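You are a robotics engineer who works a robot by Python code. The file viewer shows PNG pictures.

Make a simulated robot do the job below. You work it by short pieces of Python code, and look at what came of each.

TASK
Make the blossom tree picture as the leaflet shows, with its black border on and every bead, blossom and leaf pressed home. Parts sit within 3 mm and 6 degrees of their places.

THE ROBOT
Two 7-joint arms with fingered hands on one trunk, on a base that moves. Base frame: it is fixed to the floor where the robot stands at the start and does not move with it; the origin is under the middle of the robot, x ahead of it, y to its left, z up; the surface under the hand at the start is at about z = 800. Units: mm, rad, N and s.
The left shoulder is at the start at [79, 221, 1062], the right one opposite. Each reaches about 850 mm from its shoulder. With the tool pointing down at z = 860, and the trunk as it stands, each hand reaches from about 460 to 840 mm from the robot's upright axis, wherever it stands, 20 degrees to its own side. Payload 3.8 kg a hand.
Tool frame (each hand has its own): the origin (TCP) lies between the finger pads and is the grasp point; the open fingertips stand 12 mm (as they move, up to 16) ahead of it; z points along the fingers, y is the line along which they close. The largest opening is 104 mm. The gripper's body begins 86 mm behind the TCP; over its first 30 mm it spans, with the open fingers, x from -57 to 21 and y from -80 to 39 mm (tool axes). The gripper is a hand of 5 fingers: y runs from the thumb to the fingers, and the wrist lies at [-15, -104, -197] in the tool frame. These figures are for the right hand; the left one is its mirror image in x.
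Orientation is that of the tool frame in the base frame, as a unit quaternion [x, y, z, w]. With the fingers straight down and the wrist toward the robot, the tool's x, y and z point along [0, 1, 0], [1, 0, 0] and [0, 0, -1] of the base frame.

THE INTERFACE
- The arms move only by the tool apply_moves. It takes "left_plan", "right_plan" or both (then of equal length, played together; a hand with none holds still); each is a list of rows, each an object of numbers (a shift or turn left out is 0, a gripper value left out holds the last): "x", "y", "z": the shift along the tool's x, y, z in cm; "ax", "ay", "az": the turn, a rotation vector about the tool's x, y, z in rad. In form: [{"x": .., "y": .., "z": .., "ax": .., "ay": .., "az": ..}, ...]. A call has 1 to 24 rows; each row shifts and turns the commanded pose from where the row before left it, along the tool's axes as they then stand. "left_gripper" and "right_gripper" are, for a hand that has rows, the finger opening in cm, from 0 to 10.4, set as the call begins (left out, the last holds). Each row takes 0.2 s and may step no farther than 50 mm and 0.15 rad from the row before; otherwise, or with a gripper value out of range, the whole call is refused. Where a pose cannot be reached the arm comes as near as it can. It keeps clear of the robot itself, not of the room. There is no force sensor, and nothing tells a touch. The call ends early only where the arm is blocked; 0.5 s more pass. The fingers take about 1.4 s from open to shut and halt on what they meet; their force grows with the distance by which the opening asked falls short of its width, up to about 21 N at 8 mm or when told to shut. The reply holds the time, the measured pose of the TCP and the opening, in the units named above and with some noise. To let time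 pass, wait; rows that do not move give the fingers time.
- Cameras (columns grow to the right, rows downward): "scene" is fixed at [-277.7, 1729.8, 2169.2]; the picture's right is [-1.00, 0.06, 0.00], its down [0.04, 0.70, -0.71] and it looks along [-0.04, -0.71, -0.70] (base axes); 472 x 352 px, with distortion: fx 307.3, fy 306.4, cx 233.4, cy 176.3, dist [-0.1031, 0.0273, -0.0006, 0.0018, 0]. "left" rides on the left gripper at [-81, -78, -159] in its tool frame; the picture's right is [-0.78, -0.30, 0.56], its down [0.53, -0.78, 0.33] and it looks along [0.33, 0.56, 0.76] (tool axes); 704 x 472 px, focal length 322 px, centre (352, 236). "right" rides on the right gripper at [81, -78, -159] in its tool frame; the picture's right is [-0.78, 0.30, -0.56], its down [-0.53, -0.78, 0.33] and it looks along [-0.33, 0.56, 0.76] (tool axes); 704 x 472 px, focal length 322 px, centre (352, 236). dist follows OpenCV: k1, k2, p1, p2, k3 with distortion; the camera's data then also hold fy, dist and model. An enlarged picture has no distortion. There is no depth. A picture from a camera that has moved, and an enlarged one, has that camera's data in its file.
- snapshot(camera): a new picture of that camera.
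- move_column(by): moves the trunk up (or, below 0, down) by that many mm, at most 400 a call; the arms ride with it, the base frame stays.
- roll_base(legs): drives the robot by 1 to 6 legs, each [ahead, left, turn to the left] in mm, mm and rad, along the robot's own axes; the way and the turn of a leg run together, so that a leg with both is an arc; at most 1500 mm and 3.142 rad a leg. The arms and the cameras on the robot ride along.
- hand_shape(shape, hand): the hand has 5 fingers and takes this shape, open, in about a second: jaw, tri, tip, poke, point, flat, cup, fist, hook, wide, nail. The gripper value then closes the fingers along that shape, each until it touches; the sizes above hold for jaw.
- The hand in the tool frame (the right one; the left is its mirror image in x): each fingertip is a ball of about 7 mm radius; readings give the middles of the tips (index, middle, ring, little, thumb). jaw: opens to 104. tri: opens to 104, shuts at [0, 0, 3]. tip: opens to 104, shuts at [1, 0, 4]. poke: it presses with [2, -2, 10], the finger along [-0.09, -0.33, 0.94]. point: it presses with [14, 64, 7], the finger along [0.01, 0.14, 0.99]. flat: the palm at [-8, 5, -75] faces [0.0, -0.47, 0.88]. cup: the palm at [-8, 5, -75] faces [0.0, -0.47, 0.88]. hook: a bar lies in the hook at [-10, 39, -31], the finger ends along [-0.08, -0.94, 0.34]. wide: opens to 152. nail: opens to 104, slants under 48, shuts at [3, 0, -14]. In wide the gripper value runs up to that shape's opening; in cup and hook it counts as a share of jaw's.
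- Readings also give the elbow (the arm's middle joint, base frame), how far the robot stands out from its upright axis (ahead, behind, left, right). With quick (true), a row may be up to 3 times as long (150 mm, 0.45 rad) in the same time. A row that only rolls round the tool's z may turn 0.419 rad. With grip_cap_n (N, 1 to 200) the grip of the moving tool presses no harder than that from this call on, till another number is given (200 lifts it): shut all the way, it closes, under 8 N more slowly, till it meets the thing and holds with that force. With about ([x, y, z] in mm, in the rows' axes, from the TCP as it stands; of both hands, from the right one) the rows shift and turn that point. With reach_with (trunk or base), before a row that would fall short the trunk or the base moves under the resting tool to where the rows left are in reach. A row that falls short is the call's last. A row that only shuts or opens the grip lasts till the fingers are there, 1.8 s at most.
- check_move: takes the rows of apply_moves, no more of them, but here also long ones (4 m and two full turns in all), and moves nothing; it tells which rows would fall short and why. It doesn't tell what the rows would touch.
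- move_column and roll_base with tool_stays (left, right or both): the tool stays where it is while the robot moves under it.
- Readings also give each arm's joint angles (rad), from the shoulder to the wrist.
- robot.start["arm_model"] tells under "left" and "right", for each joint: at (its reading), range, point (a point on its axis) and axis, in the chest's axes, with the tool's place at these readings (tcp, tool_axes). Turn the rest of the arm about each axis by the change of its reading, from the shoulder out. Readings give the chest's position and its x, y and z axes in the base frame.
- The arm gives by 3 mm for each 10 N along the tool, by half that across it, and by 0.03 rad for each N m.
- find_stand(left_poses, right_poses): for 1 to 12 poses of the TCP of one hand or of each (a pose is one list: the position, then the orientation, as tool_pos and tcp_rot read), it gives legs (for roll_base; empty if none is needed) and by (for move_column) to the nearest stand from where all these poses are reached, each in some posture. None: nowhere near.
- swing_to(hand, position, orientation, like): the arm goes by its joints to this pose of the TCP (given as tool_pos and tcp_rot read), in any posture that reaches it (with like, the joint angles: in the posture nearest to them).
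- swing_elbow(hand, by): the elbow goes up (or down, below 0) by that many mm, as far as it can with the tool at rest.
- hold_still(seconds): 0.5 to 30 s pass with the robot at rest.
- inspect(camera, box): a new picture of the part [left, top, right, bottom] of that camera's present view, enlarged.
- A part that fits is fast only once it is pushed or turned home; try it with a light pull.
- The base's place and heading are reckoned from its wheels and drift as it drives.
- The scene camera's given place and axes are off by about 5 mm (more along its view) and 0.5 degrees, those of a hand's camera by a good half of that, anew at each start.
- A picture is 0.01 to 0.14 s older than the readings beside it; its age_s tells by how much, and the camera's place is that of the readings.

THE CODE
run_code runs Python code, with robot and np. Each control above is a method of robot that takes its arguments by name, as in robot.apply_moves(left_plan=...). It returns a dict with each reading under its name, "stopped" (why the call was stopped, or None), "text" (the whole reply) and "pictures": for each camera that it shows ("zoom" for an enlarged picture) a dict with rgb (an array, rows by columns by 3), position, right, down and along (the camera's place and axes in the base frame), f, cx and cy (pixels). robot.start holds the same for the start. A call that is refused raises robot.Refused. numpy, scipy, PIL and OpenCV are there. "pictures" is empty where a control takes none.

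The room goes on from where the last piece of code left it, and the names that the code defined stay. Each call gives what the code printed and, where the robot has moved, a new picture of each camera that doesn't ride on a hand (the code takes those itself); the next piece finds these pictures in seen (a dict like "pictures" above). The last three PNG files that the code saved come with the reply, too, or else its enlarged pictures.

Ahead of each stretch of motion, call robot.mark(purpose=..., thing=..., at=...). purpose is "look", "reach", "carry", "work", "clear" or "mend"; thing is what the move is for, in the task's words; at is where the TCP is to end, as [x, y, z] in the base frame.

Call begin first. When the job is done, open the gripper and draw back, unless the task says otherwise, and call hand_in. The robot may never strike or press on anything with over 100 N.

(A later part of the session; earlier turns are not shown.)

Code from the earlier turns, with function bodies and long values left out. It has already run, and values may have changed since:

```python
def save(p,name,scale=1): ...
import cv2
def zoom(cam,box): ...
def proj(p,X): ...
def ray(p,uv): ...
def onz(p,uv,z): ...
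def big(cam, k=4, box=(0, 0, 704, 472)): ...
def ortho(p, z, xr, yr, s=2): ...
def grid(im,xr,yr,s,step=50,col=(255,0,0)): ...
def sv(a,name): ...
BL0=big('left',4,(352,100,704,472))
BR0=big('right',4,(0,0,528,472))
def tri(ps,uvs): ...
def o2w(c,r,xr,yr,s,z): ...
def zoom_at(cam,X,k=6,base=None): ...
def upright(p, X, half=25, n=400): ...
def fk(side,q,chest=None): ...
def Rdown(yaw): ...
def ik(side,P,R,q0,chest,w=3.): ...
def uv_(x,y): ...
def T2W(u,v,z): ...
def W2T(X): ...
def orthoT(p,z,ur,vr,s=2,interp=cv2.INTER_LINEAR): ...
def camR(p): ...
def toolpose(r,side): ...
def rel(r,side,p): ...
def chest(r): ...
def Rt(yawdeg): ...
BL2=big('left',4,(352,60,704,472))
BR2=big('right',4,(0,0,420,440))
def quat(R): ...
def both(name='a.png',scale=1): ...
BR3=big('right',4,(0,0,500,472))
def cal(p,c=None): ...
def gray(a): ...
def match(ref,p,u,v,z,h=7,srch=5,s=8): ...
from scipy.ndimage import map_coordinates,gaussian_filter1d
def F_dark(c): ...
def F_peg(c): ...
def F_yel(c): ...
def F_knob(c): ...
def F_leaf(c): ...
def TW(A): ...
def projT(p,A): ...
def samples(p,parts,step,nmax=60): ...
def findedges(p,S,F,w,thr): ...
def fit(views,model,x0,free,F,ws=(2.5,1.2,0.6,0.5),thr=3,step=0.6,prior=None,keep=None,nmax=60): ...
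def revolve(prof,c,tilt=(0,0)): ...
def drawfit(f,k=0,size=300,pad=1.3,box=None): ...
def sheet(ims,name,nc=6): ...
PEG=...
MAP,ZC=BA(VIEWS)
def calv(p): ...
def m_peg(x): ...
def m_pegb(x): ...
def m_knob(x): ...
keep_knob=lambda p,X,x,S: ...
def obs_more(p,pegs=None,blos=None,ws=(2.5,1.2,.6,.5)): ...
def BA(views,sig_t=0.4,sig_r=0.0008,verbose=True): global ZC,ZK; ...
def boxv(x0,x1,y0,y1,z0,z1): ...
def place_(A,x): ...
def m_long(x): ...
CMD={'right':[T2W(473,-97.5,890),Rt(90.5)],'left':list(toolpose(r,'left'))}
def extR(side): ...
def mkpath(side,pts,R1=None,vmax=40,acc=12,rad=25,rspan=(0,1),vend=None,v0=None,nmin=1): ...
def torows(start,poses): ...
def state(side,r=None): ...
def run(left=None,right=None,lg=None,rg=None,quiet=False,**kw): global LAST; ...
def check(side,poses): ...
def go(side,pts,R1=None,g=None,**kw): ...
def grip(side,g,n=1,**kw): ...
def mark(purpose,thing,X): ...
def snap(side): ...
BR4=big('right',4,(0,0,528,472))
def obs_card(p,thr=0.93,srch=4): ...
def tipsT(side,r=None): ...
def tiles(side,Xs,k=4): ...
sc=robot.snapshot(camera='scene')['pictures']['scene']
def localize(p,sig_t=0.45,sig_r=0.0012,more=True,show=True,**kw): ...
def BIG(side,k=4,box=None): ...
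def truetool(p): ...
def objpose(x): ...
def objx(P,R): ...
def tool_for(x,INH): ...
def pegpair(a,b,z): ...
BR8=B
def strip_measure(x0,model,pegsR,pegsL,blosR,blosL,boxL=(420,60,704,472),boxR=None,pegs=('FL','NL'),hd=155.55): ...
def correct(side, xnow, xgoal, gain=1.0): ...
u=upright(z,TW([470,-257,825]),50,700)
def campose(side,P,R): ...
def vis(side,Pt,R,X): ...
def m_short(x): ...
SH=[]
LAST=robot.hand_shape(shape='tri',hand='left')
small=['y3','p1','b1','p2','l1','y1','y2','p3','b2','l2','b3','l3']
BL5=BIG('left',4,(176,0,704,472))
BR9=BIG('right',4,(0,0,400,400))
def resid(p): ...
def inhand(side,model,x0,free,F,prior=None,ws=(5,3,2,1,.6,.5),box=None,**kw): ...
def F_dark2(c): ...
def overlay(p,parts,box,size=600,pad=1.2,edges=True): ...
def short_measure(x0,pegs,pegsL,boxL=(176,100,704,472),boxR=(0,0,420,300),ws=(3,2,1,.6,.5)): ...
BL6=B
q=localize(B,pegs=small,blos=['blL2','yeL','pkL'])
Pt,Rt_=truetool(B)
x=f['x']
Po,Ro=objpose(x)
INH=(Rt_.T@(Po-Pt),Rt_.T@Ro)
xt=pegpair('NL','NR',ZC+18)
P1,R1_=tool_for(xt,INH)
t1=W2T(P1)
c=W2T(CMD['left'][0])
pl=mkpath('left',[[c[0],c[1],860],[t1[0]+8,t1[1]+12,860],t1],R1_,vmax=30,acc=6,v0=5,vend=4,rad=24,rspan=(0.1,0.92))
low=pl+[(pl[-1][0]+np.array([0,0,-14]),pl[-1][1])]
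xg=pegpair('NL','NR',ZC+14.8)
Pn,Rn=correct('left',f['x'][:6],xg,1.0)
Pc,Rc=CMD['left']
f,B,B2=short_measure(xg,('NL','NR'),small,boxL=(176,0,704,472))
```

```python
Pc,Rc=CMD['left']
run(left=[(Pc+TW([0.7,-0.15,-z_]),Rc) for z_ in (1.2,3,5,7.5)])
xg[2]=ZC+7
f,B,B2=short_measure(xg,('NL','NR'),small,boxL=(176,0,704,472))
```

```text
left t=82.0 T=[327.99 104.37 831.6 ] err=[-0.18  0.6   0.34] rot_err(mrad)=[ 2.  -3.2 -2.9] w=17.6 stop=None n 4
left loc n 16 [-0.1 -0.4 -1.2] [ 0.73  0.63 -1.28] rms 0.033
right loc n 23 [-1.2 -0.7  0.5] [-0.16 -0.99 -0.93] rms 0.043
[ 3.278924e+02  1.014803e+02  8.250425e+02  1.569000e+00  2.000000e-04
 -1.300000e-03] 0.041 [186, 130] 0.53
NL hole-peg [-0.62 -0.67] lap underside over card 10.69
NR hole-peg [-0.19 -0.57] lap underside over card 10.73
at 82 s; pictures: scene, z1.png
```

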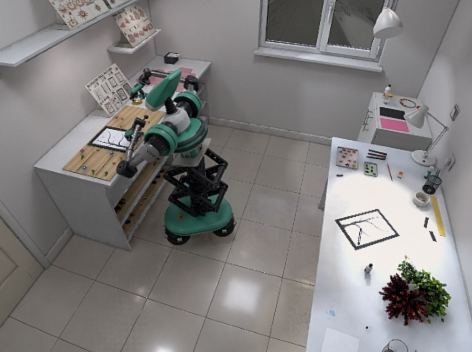

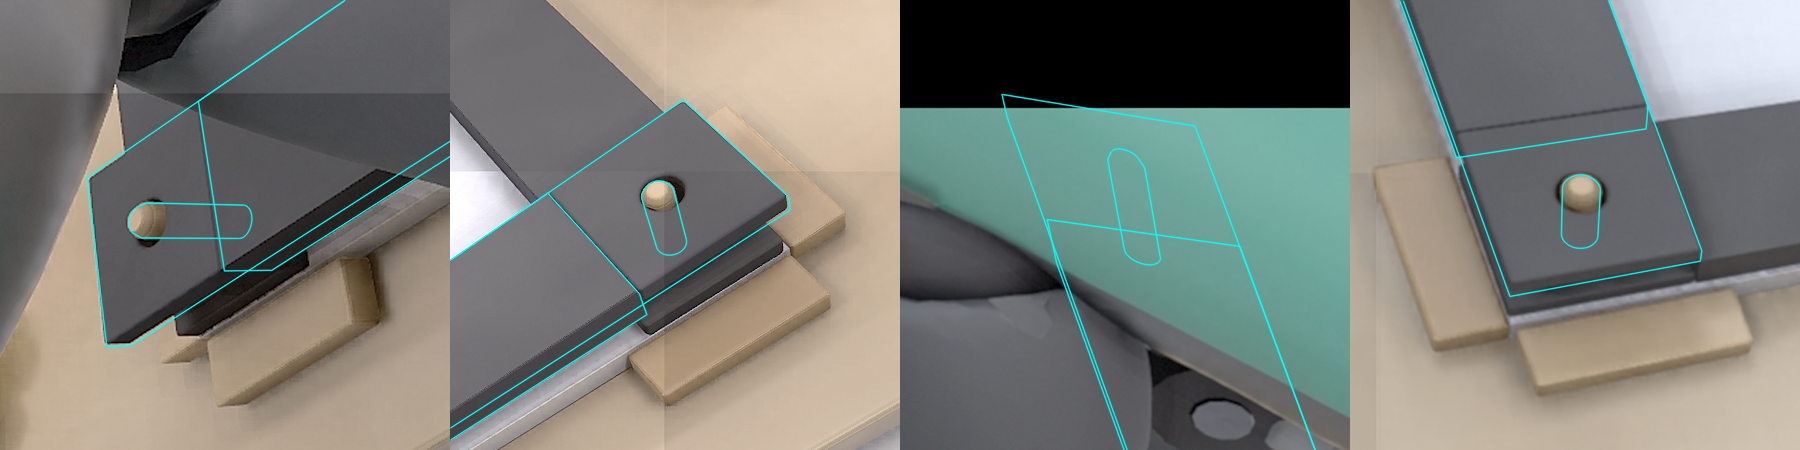

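```python
Pc,Rc=CMD['left']
run(left=[(Pc+TW([-0.3,0.5,-z_]),Rc) for z_ in (1.8,3.2)])
mark('clear','second short black border strip',W2T(Pc))
grip('left',28,n=2,grip_cap_n=200)
xg[2]=ZC+0.3
f,B,B2=short_measure(xg,('NL','NR'),small,boxL=(176,0,704,472))
```

```text
left t=82.7 T=[329.98 104.74 829.8 ] err=[2.11 0.47 1.74] rot_err(mrad)=[ 2.  -3.2 -2.9] w=17.6 stop=None n 2
left t=84.4 T=[329.88 104.7  829.8 ] err=[2.02 0.44 1.74] rot_err(mrad)=[ 2.  -3.2 -2.9] w=28.4 stop=None n 2
left loc n 16 [-0.7 -0.6 -0.4] [ 0.24 -0.57 -1.36] rms 0.033
right loc n 23 [-1.  -0.9  0.6] [-0.13 -0.89 -0.85] rms 0.035
[ 3.286901e+02  1.021229e+02  8.200066e+02  1.567400e+00 -2.980000e-02
 -1.900000e-02] 0.083 [193, 226] 0.52
NL hole-peg [ 0.29 -0.18] lap underside over card 8.87
NR hole-peg [0.37 0.02] lap underside over card 2.47
at 84 s; pictures: scene, z1.png
```

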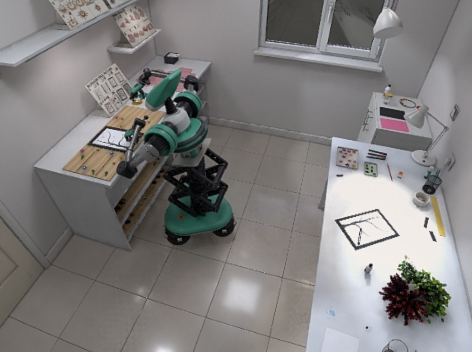

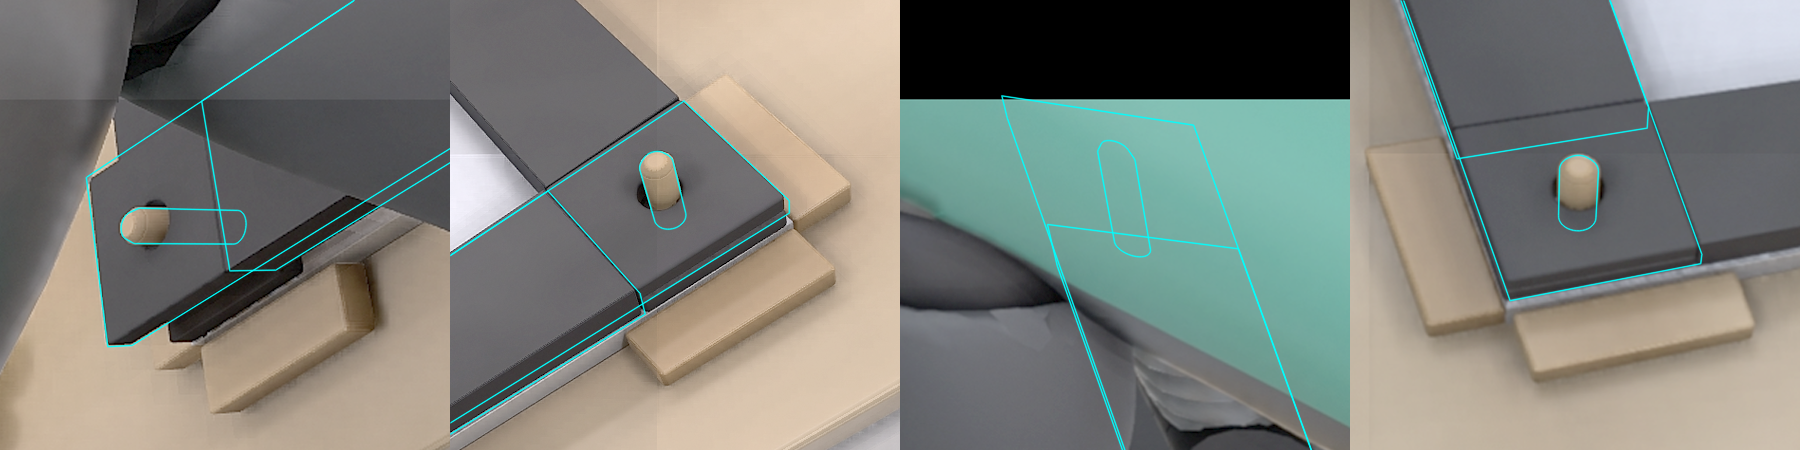

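```python
X=[*PEG['NL'][:2],ZC+6]
z=zoom_at('left',TW(X),6,calv(B));save(z,'z1.png',1.5)
z=zoom_at('scene',TW(X),6,sc);u=upright(z,TW(X),70,700);sv(u['rgb'],'z2.png')
print(LAST['left_fingertips']);Pt,Rt_=truetool(B);print(W2T(Pt+np.array(LAST['left_fingertips'])@Rt_.T).round(1))
```

```text
Traceback (most recent call last):
  File "code70", line 3, in <module>
    z=zoom_at('left',TW(X),6,calv(B));save(z,'z1.png',1.5)
  File "code6", line 11, in zoom_at
    return zoom(cam,[x0,y0,x0+w,y0+h])
  File "code3", line 5, in zoom
    return robot.inspect(camera=cam,box=[int(b) for b in box])['pictures']['zoom']
           ~~~~~~~~~~~~~^^^^^^^^^^^^^^^^^^^^^^^^^^^^^^^^^^^^^^
Refused: 1347 is not a number from 0 to 472
at 84 s; pictures: none, as the robot has not moved
```

```python
z=zoom_at('left',TW(X),6,cal(snap('left')));sv((255*(cv2.resize(z['rgb'],None,fx=1.5,fy=1.5,interpolation=cv2.INTER_CUBIC)/255.)**0.6).astype(np.uint8),'z1.png')
z=zoom_at('scene',TW(X),6,sc);u=upright(z,TW(X),70,700);sv((255*(u['rgb']/255.)**0.6).astype(np.uint8),'z2.png')
print(LAST['left_fingertips']);Pt,Rt_=truetool(B);print(W2T(Pt+np.array(LAST['left_fingertips'])@Rt_.T).round(1))
```

```text
[[-8.9, 21.0, 4.1], [8.0, 21.2, 4.3], [25.7, -8.3, -57.2], [37.0, -6.6, -63.4], [0.7, -22.3, 3.1]]
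[[349.2  93.8 825.8]
 [350.3 110.7 825.3]
 [321.7 131.1 886.3]
 [324.  142.4 892.3]
 [306.5 105.9 826.4]]
at 84 s; pictures: z1.png, z2.png
```

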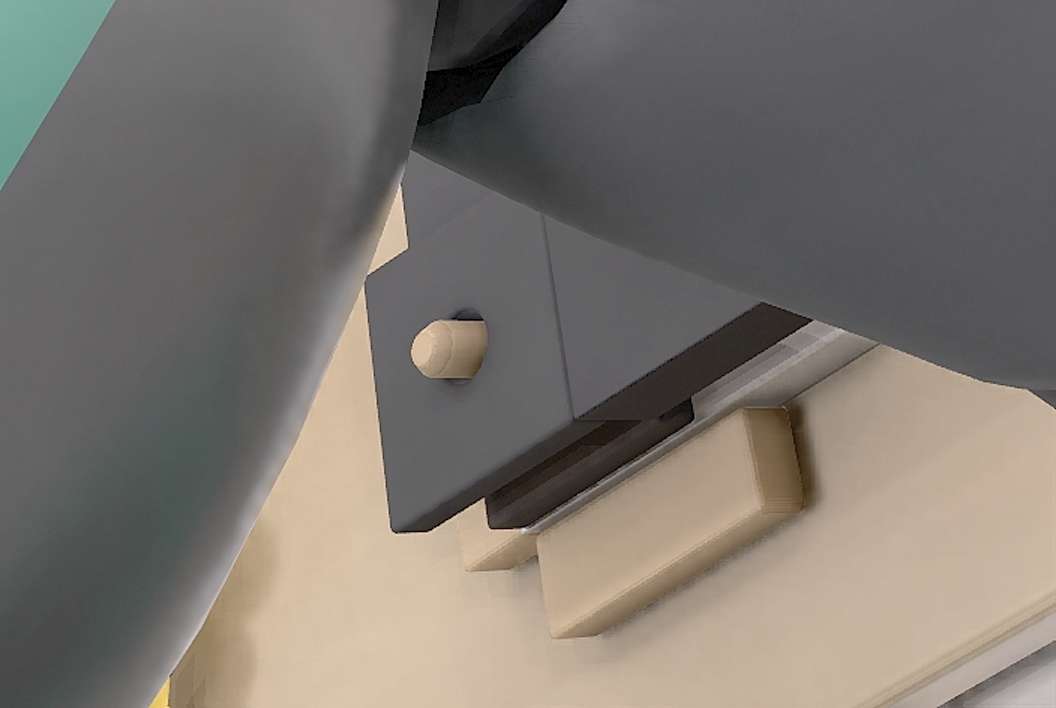

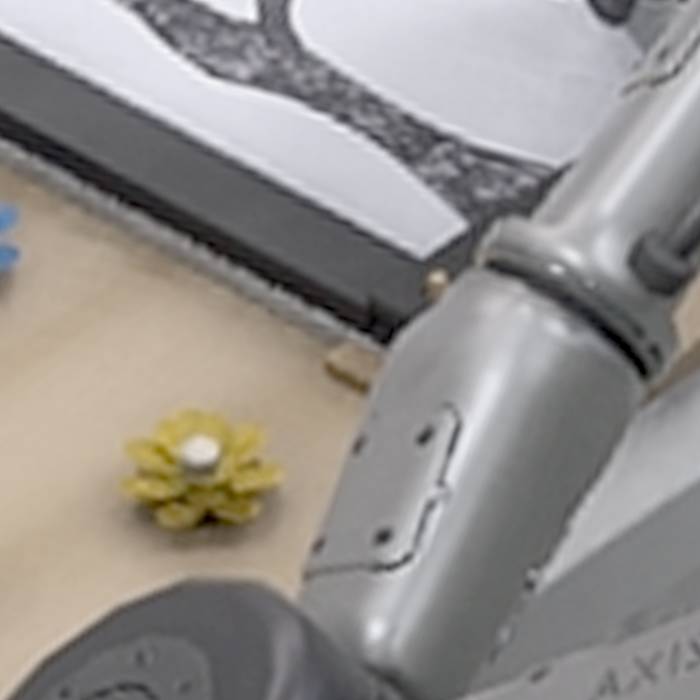

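```python
mark('mend','second short black border strip',W2T(CMD['left'][0])+np.array([-6,0,1.5]))
Pc,Rc=CMD['left']
run(left=[(Pc+TW([-d_,0,1.6]),Rc) for d_ in (1.5,3.8,5.6)])
f,B,B2=short_measure(xg,('NL','NR'),small,boxL=(176,0,704,472))
```

```text
left t=85.4 T=[322.69 105.93 830.4 ] err=[0.43 1.66 0.74] rot_err(mrad)=[ 2.  -3.2 -2.9] w=28.9 stop=None n 3
left loc n 16 [-0.8 -0.6 -0.5] [ 0.07 -0.36 -0.29] rms 0.034
right loc n 23 [-1.5 -0.7  0.1] [-0.18 -1.17 -0.97] rms 0.039
[ 3.278241e+02  1.021859e+02  8.199887e+02  1.568700e+00 -2.990000e-02
 -2.510000e-02] 0.096 [190, 232] 0.51
NL hole-peg [-0.74 -0.12] lap underside over card 8.87
NR hole-peg [-0.38  0.08] lap underside over card 2.44
at 85 s; pictures: scene, z1.png
```

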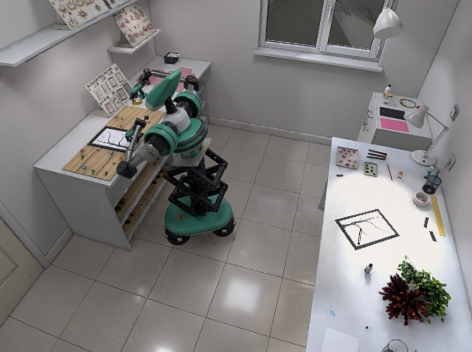

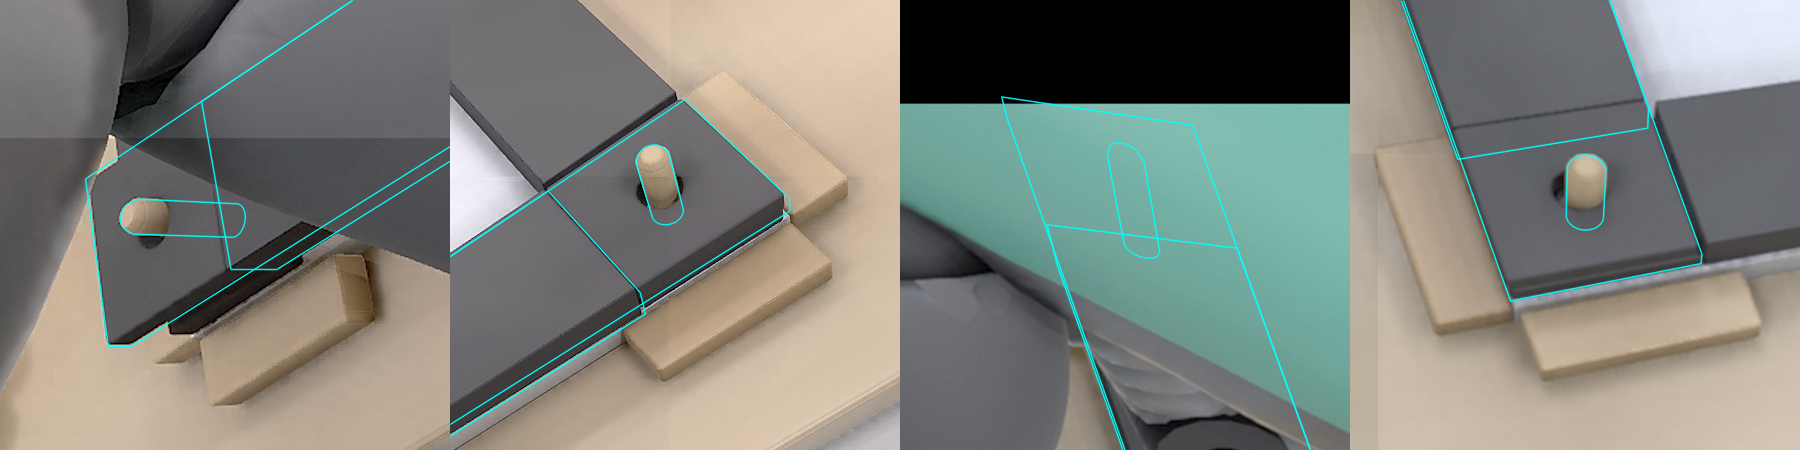

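```python
Pc,Rc=CMD['left']
run(left=[(Pc+TW(d_),Rc) for d_ in ([-0.6,-1.3,0],[-0.6,-3.0,-0.3],[2.0,-3.0,0.5],[4.5,-2.5,2.5])])
f,B,B2=short_measure(xg,('NL','NR'),small,boxL=(176,0,704,472))
```

```text
left t=86.7 T=[326.73 103.41 833.  ] err=[-0.03  1.64  0.84] rot_err(mrad)=[ 2.  -3.2 -2.9] w=29.0 stop=None n 4
left loc n 16 [ 0.1  0.4 -1. ] [ 0.91 -0.05  0.54] rms 0.034
right loc n 23 [-1.9 -0.3  0.8] [-0.29 -1.32 -1.02] rms 0.039
[ 3.282607e+02  1.012528e+02  8.182389e+02  1.570800e+00 -8.400000e-03
 -3.620000e-02] 0.08 [194, 240] 0.61
NL hole-peg [-0.56 -0.93] lap underside over card 4.81
NR hole-peg [ 0.25 -0.82] lap underside over card 3.0
at 87 s; pictures: scene, z1.png
```

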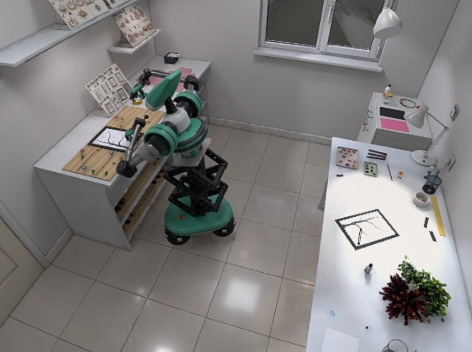

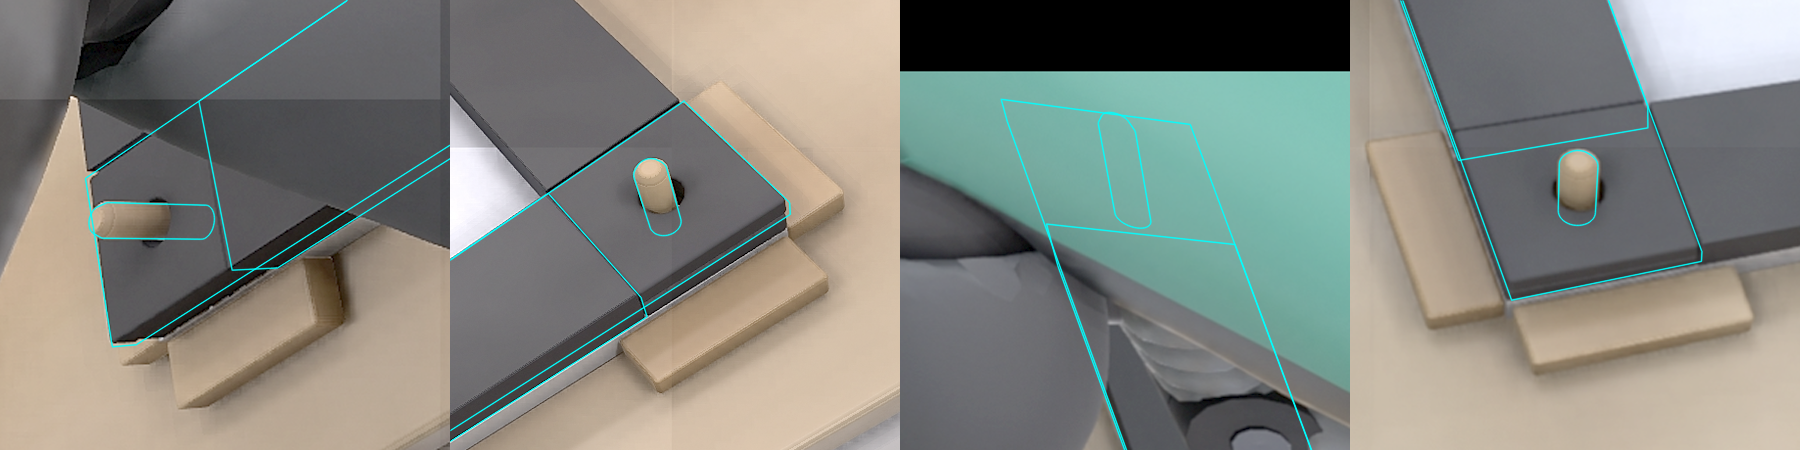

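```python
def m_bead(x): # u,v,zbottom,tu,tv,r,H,top round,bottom round,dome
    r_,H,a,b_,dm=x[5:10]
    t=np.linspace(0,np.pi/2,5)
    prof=[(r_-b_+b_*np.sin(s),b_-b_*np.cos(s)) for s in t]+[(r_-a+a*np.cos(s),H-dm-a+a*np.sin(s)) for s in t]+[((r_-a)*0.6,H-dm*0.36),(0.1,H)]
    return [revolve(prof,x[:3],x[3:5])]
ZT=ZC-5.75
BEAD={'nl':[353.5,334],'fl':[544,242],'nr':[353,-160],'fr':[582,-143]}
ims=[]
for k,vs in [('nl',[BL2,BR8,BL5,BL6]),('fl',[BL0,BL2,BR0,BR3]),('nr',[BR2,BR3,BR4,BR9]),('fr',[BR0,BR2,BR3,BR4,BL5])]:
    f=fit([calv(p) for p in vs],m_bead,[*BEAD[k],ZT,0,0,9,13,3,2,1],[0,1,5,6,7,8],F_yel,ws=(3,2,1,.6,.5));print(k,f['x'].round(2),round(f['rms'],3),f['n'])
    BEAD[k]=list(f['x'][:2]);ims+=[drawfit(f,i) for i in range(4)]
sheet(ims,'z1.png',4)
```

```text
nl [354.38 334.5  812.08   0.     0.     8.89  15.72   5.25   0.96   1.  ] 0.089 [86, 71, 87, 85]
fl [544.58 243.33 812.08   0.     0.     8.73  14.41   3.61   1.89   1.  ] 0.072 [81, 88, 93, 78]
nr [ 354.17 -161.05  812.08    0.      0.      8.93   15.5     4.55    9.35
    1.  ] 0.057 [81, 91, 89, 80]
fr [ 585.16 -144.16  812.08    0.      0.      8.72   15.5     5.45    1.92
    1.  ] 0.079 [90, 71, 80, 80, 77]
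at 87 s; pictures: z1.png
```

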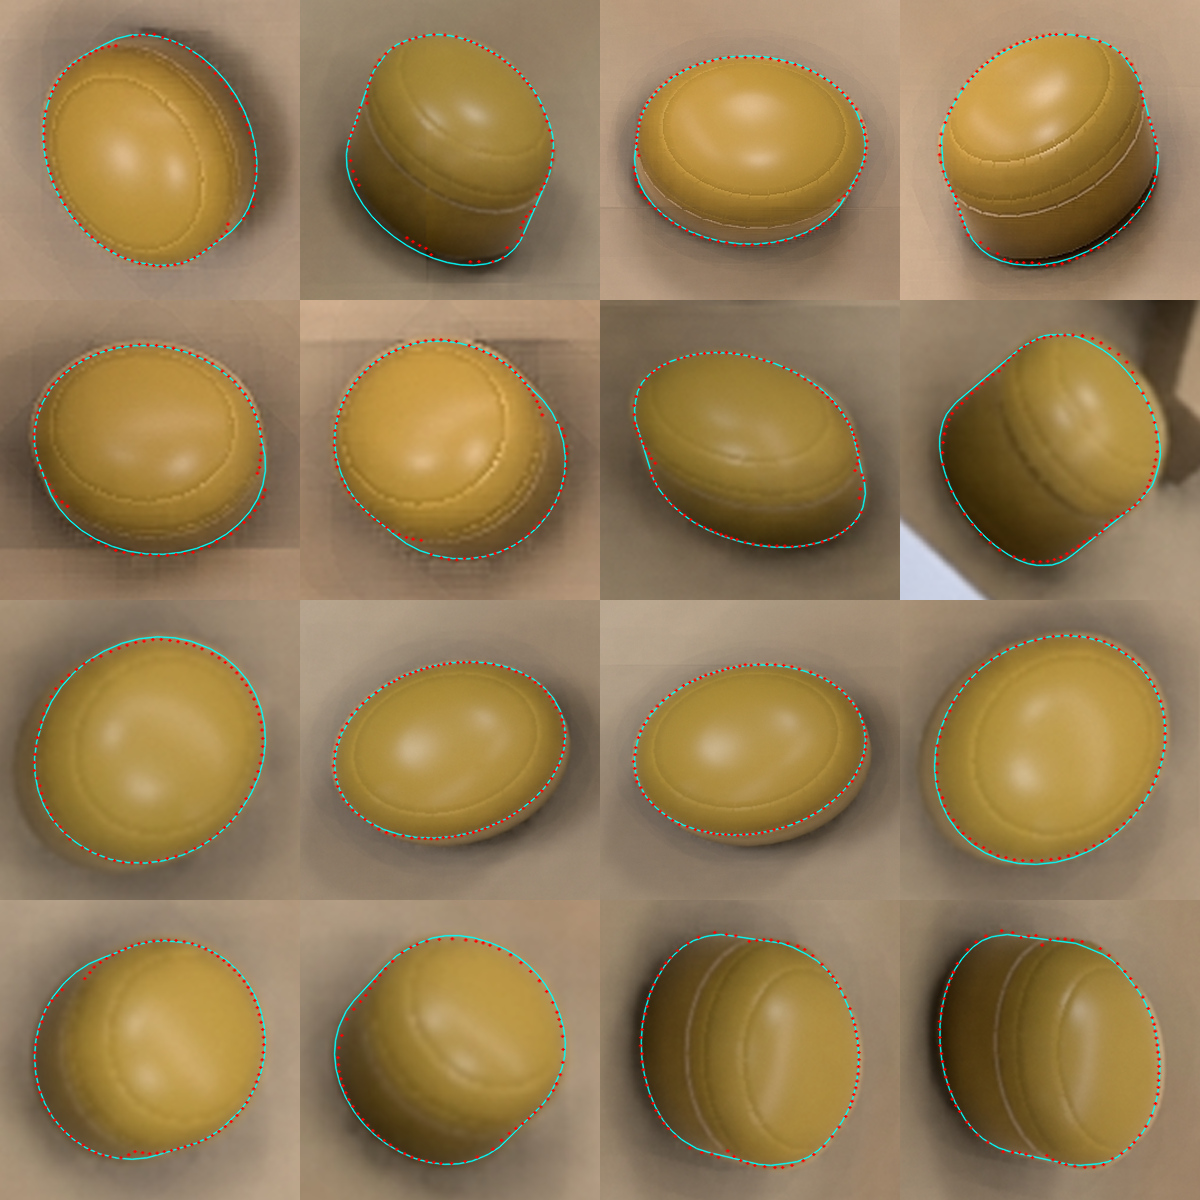

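```python
BD=[8.95,15.5,5.0,1.0,1.0]
for k,vs in [('nl',[BL2,BR8,BL5,BL6]),('fl',[BL0,BL2,BR0,BR3]),('nr',[BR2,BR3,BR4,BR9]),('fr',[BR0,BR2,BR3,BR4,BL5])]:
    f=fit([calv(p) for p in vs],m_bead,[*BEAD[k],ZT,0,0,*BD],[0,1,2],F_yel,ws=(2,1,.6,.5));print(k,f['x'][:3].round(2),round(f['rms'],3));BEAD[k]=list(f['x'][:2])
def topick(side,X,yaw,zt,ztravel=868,off=(0,0),vmax=40,lift=True,rspan=(0.1,0.85)):
    R=Rt(yaw);tg=W2T(TW([X[0],X[1],zt])-R@np.array([off[0],off[1],0]))
    c=W2T(CMD[side][0]);pts=([[c[0],c[1],ztravel]] if lift else [])+[[tg[0],tg[1],ztravel],tg]
    return mkpath(side,pts,R,vmax=vmax,acc=8,v0=6,vend=3,rad=26,rspan=rspan),tg
pl,tg=topick('left',BEAD['nl'],-28,825,off=(0,1))
print(len(pl),check('left',pl))
mark('reach','bead',tg)
run(left=pl,lg=30)
print(LAST['left_joint angles'],W2T(LAST['left_elbow']))
B=BIG('left',4,(176,0,704,472));q=localize(B,pegs=small,blos=['blL2','yeL','pkL'],sig_t=0.9,sig_r=0.0015)
Pt,Rt_=truetool(B);print(W2T(Pt));print(W2T(Pt+np.array(LAST['left_fingertips'])@Rt_.T).round(1))
f=fit([q],m_bead,[*BEAD['nl'],ZT,0,0,*BD],[0,1],F_yel,ws=(2,1,.6,.5));print(f['x'][:3].round(2),f['rms'],'in tool',Rt_.T@(TW(f['x'][:3])-Pt))
sv(np.hstack([snap('left')['rgb'],drawfit(f,0,472,pad=3)]),'z1.png')
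```

```text
nl [354.4  334.5  812.07] 0.095
fl [544.64 243.38 811.51] 0.206
nr [ 354.21 -161.08  812.64] 0.078
fr [ 584.91 -144.13  811.84] 0.219
13 ['every row is in reach', 'left fingertips at the last pose, as now bent (base frame): [[450.0, 181.0, 821.0], [463.0, 192.0, 821.0], [456.0, 224.0, 880.0], [464.0, 233.0, 887.0], [428.0, 218.0, 822.0]]']
left t=89.8 T=[353.73 335.54 823.8 ] err=[ 0.21  0.57 -1.2 ] rot_err(mrad)=[-0.2 -2.8  1.2] w=30.7 stop=None n 13
[0.611, 1.485, -0.482, 2.334, 1.201, -0.934, 0.393] [  19.62688391  610.44796292 1036.9       ]
left loc n 16 [ 1.2 -0.7 -2.2] [ 0.11  0.05 -0.45] rms 0.062
[352.96578212 335.0891388  825.07456606]
[[368.4 316.5 821.4]
 [376.5 331.6 822.3]
 [358.7 360.8 879.9]
 [362.8 370.8 887.7]
 [332.1 345.5 822.3]]
[354.85 334.61 812.08] 0.14838658569020738 in tool [ 0.45155076  1.83712344 12.9994104 ]
at 90 s; pictures: scene, z1.png
```

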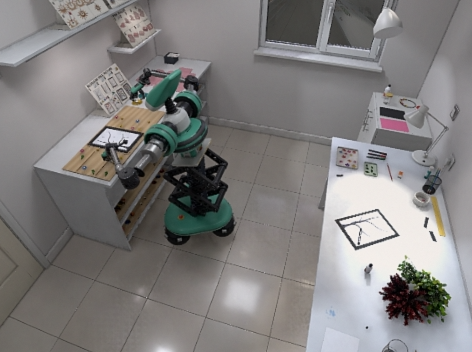

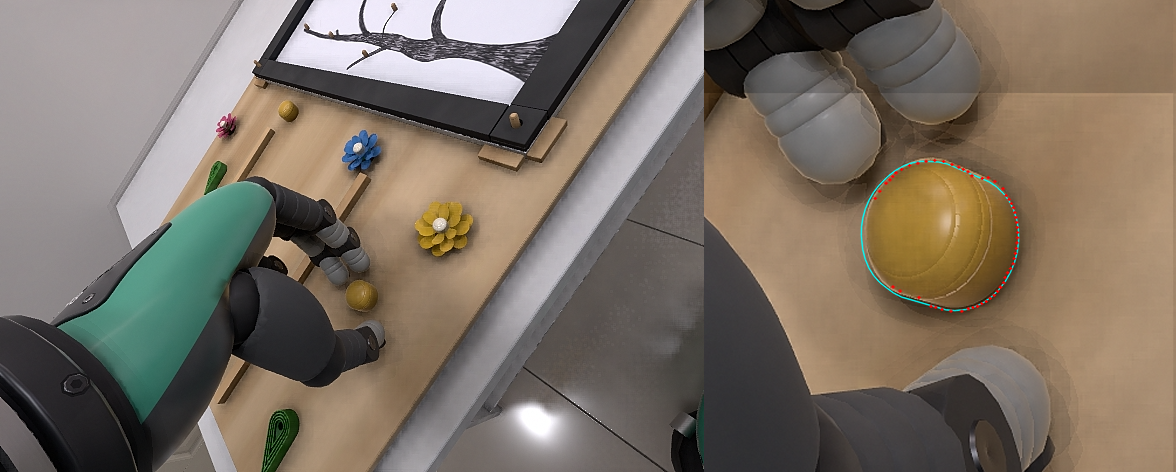

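```python
Pc,Rc=CMD['left']
run(left=[(Pc+TW([0.3,0,-1.5]),Rc)]*4,lg=2,grip_cap_n=9)
print(LAST['left_fingertips'])
B=BIG('left',4,(176,0,704,360));q=localize(B,pegs=small,blos=['blL2','yeL','pkL'],sig_t=0.9,sig_r=0.0015)
Pt,Rt_=truetool(B);print(W2T(Pt));print(W2T(Pt+np.array(LAST['left_fingertips'])@Rt_.T).round(1))
z=tiles('left',[[*BEAD['nl'],ZT+8]],6)[0];z['dv']=B['dv'];qz=calv(z)
f=fit([qz],m_bead,[*BEAD['nl'],ZT,0,0,*BD],[0,1],F_yel,ws=(3,2,1,.6,.5));print(f['x'][:3].round(2),f['rms'],'in tool',Rt_.T@(TW(f['x'][:3])-Pt))
sv(drawfit(f,0,700,pad=2.2),'z1.png')
```

```text
left t=91.0 T=[352.44 334.99 824.4 ] err=[-1.38  0.02  0.9 ] rot_err(mrad)=[ 1.1 -4.3  1.2] w=12.8 stop=None n 4
[[-8.9, 11.5, 3.8], [8.5, 13.7, 4.0], [25.4, -6.7, -54.8], [36.2, -7.7, -62.6], [-0.9, -17.1, 2.8]]
left loc n 16 [ 1.8 -0.1 -0.7] [ 0.86 -0.18 -0.13] rms 0.068
[353.29780356 334.81048451 823.80568656]
[[359.3 321.6 820. ]
 [369.4 335.9 819.9]
 [359.  360.5 878.6]
 [363.1 370.5 886.4]
 [337.8 342.  820.9]]
[356.88 336.5  812.08] 0.08110993726397447 in tool [ 3.1563288   2.33473934 11.73400178]
at 91 s; pictures: scene, z1.png
```

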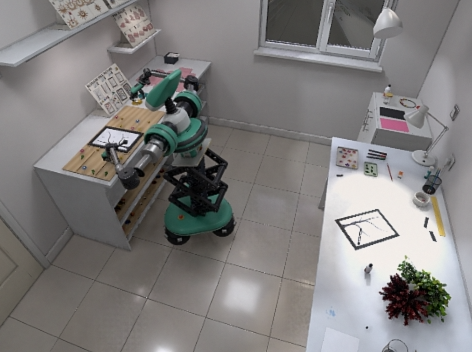

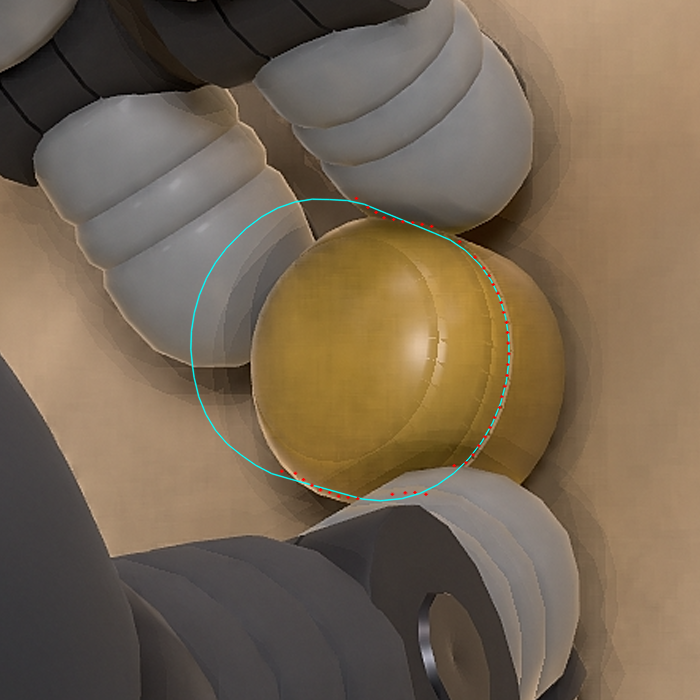

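```python
def F_yel(c): return np.clip(400*(c[...,0]+c[...,1]-2*c[...,2])/(c.sum(-1)+30),60,185)
def coarse(p,model,x,F,rng=5,keep=None,d=0.5):
    x=np.array(x,float);parts=model(x);A=np.vstack(parts);sc=p['f']/np.median((TW(A)-p['position'])@p['along'])
    S=samples(p,parts,max(1.5,0.6*sc))
    if keep is not None:
        off=np.cumsum([0]+[len(a) for a in parts]);I=(off[S[:,0].astype(int)]+S[:,1]).astype(int);S=S[keep(p,A[I],x,S)]
    c=S[:,4:6].mean(0);h=int(abs(S[:,4:6]-c).max()+(rng+2)*sc*1.3)
    M=np.array([[1,0,h-c[0]],[0,1,h-c[1]]]);im=cv2.warpAffine(p['rgb'],M,(2*h,2*h),borderMode=cv2.BORDER_REPLICATE).astype(np.float32)
    Fi=cv2.GaussianBlur(F(cv2.GaussianBlur(im,(0,0),1)).astype(np.float32),(0,0),max(0.8,0.12*sc))
    g=np.arange(-rng,rng+.01,0.25)*sc;sh=np.stack(np.meshgrid(g,g),-1).reshape(-1,2)
    Q=S[None,:,4:6]-c+h-.5+sh[:,None,:];a=(Q-S[None,:,6:8]*d*sc).astype(np.float32);b=(Q+S[None,:,6:8]*d*sc).astype(np.float32)
    e=np.clip(cv2.remap(Fi,a[...,0],a[...,1],1)-cv2.remap(Fi,b[...,0],b[...,1],1),-30,60).mean(1)
    k=e.argmax();X=W2T(onz(p,projT(p,x[:3])+sh[k],x[2]));x[:2]=X[:2];return x,e[k]
x,e=coarse(qz,m_bead,[*BEAD['nl'],ZT,0,0,*BD],F_yel);print(x[:3],e)
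def nofinger(p,X,x,S,side=None):
    # drop outline points whose inner side is grey (a finger covers them)
    sc=p['f']/np.median((TW(X)-p['position'])@p['along']);G=(S[:,4:6]-S[:,6:8]*0.5*sc-.5).astype(np.float32)
    c=cv2.remap(p['rgb'],G[None,:,0],G[None,:,1],1)[0].astype(float);return (c.max(1)-c.min(1))/(c.max(1)+10)>0.3
f=fit([qz],m_bead,x,[0,1],F_yel,ws=(1,.6,.5),keep=nofinger);print(f['x'][:3].round(2),f['rms'],'in tool',Rt_.T@(TW(f['x'][:3])-Pt))
f2=fit([qz],m_bead,f['x'],[0,1,3,4,5],F_yel,ws=(1,.6,.5),keep=nofinger);print(f2['x'].round(3),f2['rms'])
sv(np.hstack([drawfit(f,0,700,pad=1.6),drawfit(f2,0,700,pad=1.6)]),'z1.png')
```

```text
[352.14996842 334.82568799 812.08329338] 37.65228
[352.45 335.1  812.08] 0.15331466384786044 in tool [-0.1461128  -0.92866696 11.71853767]
[ 3.54305e+02  3.35389e+02  8.12083e+02  8.30000e-02 -3.39000e-01
  9.18000e+00  1.55000e+01  5.00000e+00  1.00000e+00  1.00000e+00] 0.07860162227312523
at 91 s; pictures: z1.png
```

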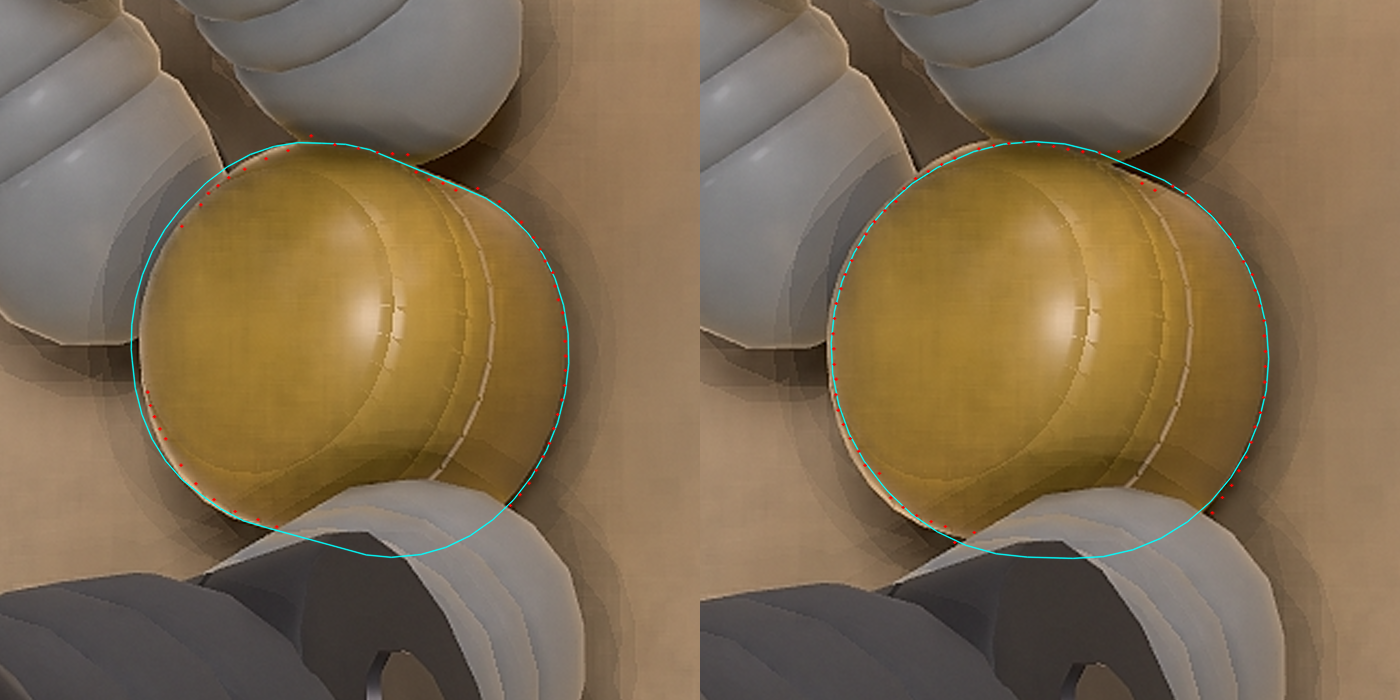

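```python
def F_any(c): return c
def findedges(p,S,F,w,thr):
    ts=np.arange(-w-4,w+4.01,0.5)
    G=S[:,None,4:6]+ts[None,:,None]*S[:,None,6:8]-.5
    tg=np.stack([-S[:,7],S[:,6]],-1)[:,None,:]
    H,W=p['rgb'].shape[:2]
    C=0
    for o in(-1.2,0,1.2):
        Gq=(G+o*tg).astype(np.float32);C=C+cv2.remap(p['rgb'],Gq[...,0],Gq[...,1],cv2.INTER_LINEAR).astype(float)/3
    ok=(G[...,0].min(1)>1)&(G[...,0].max(1)<W-2)&(G[...,1].min(1)>1)&(G[...,1].max(1)<H-2)&(C.sum(-1).min(1)>0)
    g=-gaussian_filter1d(F(C),2.5,axis=1,order=1)*2
    if g.ndim==3: g=np.sqrt((g**2).mean(-1))
    g[:,:7]=0;g[:,-7:]=0
    k=(g*(1-0.3*(ts/(w+1))**2)).argmax(1);k=np.clip(k,1,len(ts)-2);ii=np.arange(len(S))
    for _ in range(2): k=np.clip(k+(g[ii,k+1]>g[ii,k])-1*(g[ii,k-1]>g[ii,k]),1,len(ts)-2)
    a,b,c=g[ii,k-1],g[ii,k],g[ii,k+1]
    off=ts[k]+0.5*np.clip(.5*(a-c)/(a-2*b+c-1e-9),-1,1)
    return S[:,4:6]+off[:,None]*S[:,6:8],ok&(b>thr)&(k>7)&(k<len(ts)-8)
ims=[]
ff=fit([calv(p) for p in [BL2,BR8,BL5,BL6]],m_bead,[*BEAD['nl'],ZT,0,0,*BD],[0,1,5,6,7,8],F_any,ws=(.7,.6,.5,.4));print(ff['x'].round(2),ff['rms']);ims+=[drawfit(ff,i,400) for i in (1,3)]
f2=fit([qz],m_bead,f['x'],[0,1,6,7],F_any,ws=(.6,.5,.4),keep=nofinger);print(f2['x'].round(2),f2['rms']);ims+=[drawfit(f2,0,400)]
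sheet(ims,'z1.png')
```

```text
[3.5435e+02 3.3446e+02 8.1208e+02 0.0000e+00 0.0000e+00 8.8300e+00
 1.5360e+01 4.5200e+00 3.0000e-02 1.0000e+00] 0.09323591933641072
[352.68 335.12 812.08   0.     0.     8.95  12.53   2.02   1.     1.  ] 0.03206732669861287
at 91 s; pictures: z1.png
```

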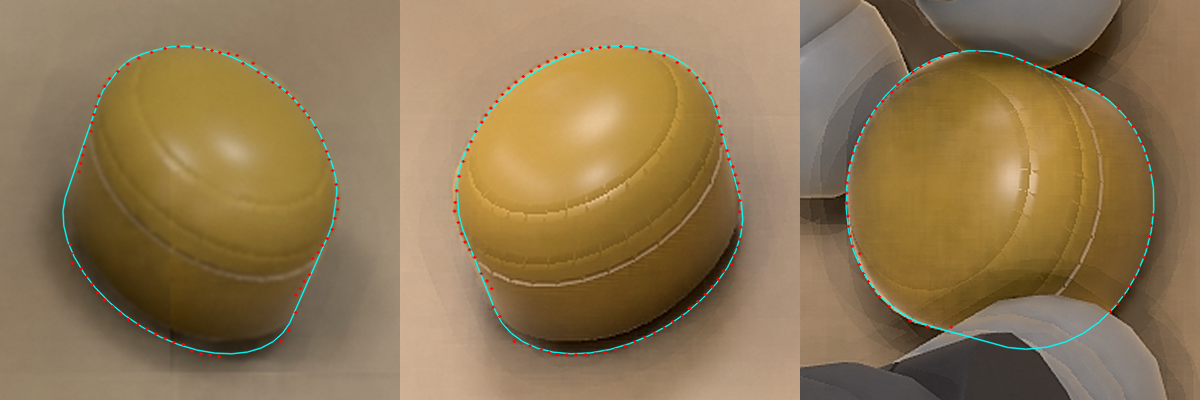

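```python
BD=[8.95,15.3,4.8,1.8,1.0]
f=fit([qz],m_bead,[*f['x'][:5],*BD],[0,1],F_any,ws=(.6,.5,.4),keep=nofinger);print(f['x'][:3].round(2),f['rms'])
HOLD={}
HOLD['left']=Rt_.T@(TW(f['x'][:3])-Pt);print(HOLD)
def tocarry(side,X,yaw,ztravel=866,vmax=36,off=(0,0,0),rspan=(0.1,0.9),R=None):
    R=Rt(yaw) if R is None else R;tg=W2T(TW(X)-R@HOLD[side])+np.array(off);c=W2T(CMD[side][0])
    return mkpath(side,[[c[0],c[1],ztravel],[tg[0],tg[1],max(ztravel,tg[2]+8)],tg],R,vmax=vmax,acc=7,v0=6,vend=3,rad=22,rspan=rspan),tg
pl,tg=tocarry('left',[*PEG['NL'][:2],ZC+19.5],-28)
print(len(pl),check('left',pl))
mark('carry','bead',tg)
run(left=pl);print(LAST['left_fingertips'])
def view(side,X,box,k=6,pegs=None,blos=(),kb=4):
    B=BIG(side,kb,box);localize(B,pegs=small if pegs is None else pegs,blos=list(blos),sig_t=0.9,sig_r=0.0015)
    z=tiles(side,[X],k)[0];z['dv']=B['dv'];return B,calv(z)
X=[*PEG['NL'][:2],ZC+25]
B,q1=view('left',X,(176,0,704,360));B2,q2=view('right',X,(0,0,420,300),kb=5)
a,b=both()
sv(np.hstack([q1['rgb'],q2['rgb']]),'z1.png')
```

```text
[352.26 334.98 812.08] 0.07448919697072684
{'left': array([-0.33769156, -1.0484823 , 11.71793083])}
10 ['every row is in reach', 'left fingertips at the last pose, as now bent (base frame): [[381.0, 76.0, 845.0], [395.0, 88.0, 845.0], [393.0, 113.0, 904.0], [400.0, 122.0, 911.0], [368.0, 103.0, 846.0]]']
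left t=93.4 T=[329.58 209.09 848.5 ] err=[-0.2  -0.26 -0.55] rot_err(mrad)=[-0.2 -2.8  1.2] w=10.3 stop=None n 10
[[-8.9, 11.5, 3.8], [9.4, 11.2, 3.9], [25.2, -4.1, -65.9], [37.2, -6.5, -70.9], [0.0, -14.1, 2.6]]
left loc n 23 [-0.  -0.8  0.4] [ 0.82 -0.53 -0.71] rms 0.042
right loc n 24 [-1.5 -0.6  1.2] [-0.27 -1.1  -0.78] rms 0.042
at 93 s; pictures: scene, a.png, z1.png
```

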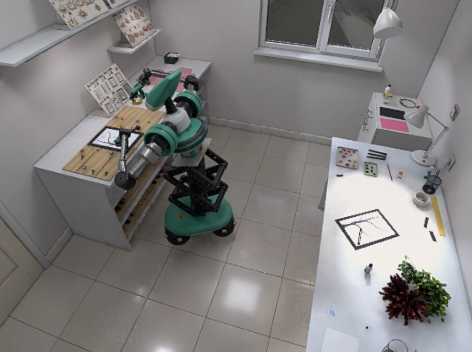

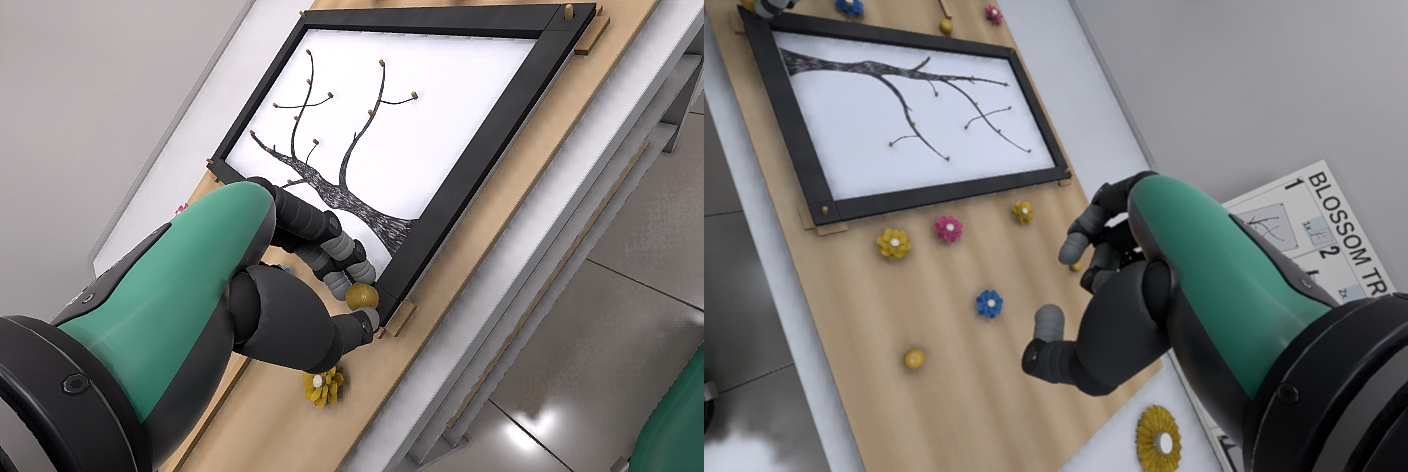

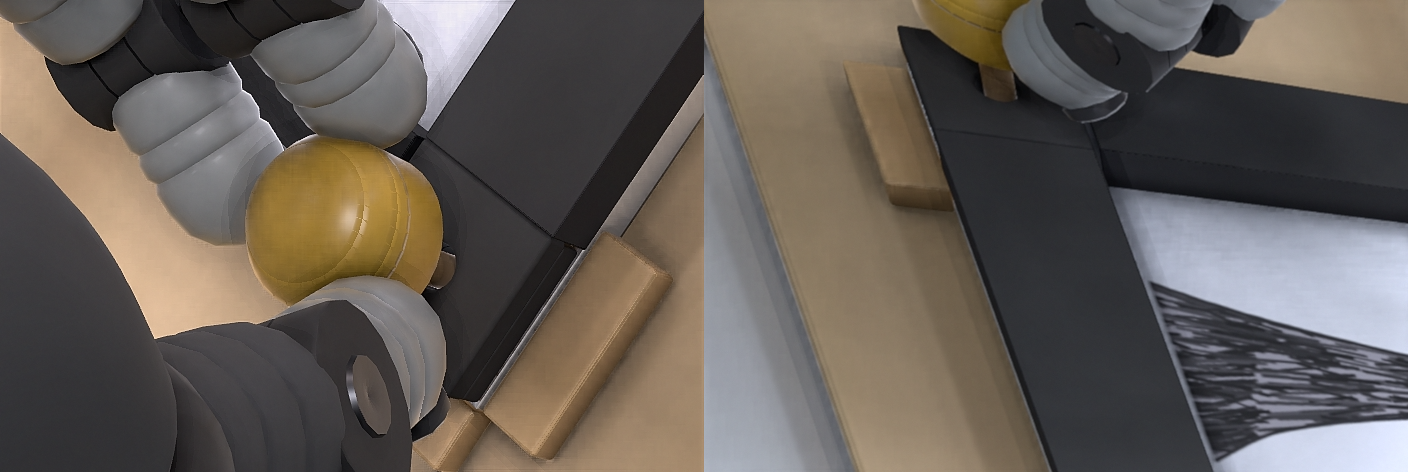

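```python
def bead_fit(qs,x0,tilt=True,rng=5):
    x,e=coarse(qs[0],m_bead,[*x0[:3],0,0,*BD],F_yel,rng)
    f=fit(qs,m_bead,x,[0,1,2],F_yel,ws=(2,1.2,.8,.6),keep=nofinger,prior={2:3.})
    f=fit(qs,m_bead,f['x'],[0,1,2,3,4] if tilt else [0,1,2],F_any,ws=(.6,.5,.4),keep=nofinger,prior={3:0.05,4:0.05,2:1.})
    return f
def report(f,k,zref):
    x=f['x'];print(k,'part-peg',(x[:2]-PEG[k][:2]).round(2),'bottom over seat',(x[2]-zref).round(2),'tilt',x[3:5].round(3),'rms',round(f['rms'],3),f['n'])
f=bead_fit([q1,q2],[*PEG['NL'][:2],ZC+19.5],False);report(f,'NL',ZC+7)
f=bead_fit([q1,q2],[*PEG['NL'][:2],ZC+19.5]);report(f,'NL',ZC+7)
pg=m_pegb([*PEG['NL'][:2],ZC,16,1.9])
sheet([drawfit(f,0,500,1.8),drawfit(f,1,500,1.8)]+[overlay(qq,pg+m_bead(f['x']),np.vstack(pg+m_bead(f['x'])),500) for qq in (q1,q2)],'z1.png',4)
```

```text
NL part-peg [ 0.82 -0.56] bottom over seat 11.74 tilt [0. 0.] rms 0.074 [52, 25]
NL part-peg [ 1.35 -0.53] bottom over seat 12.41 tilt [ 0.038 -0.16 ] rms 0.055 [65, 22]
at 93 s; pictures: z1.png
```

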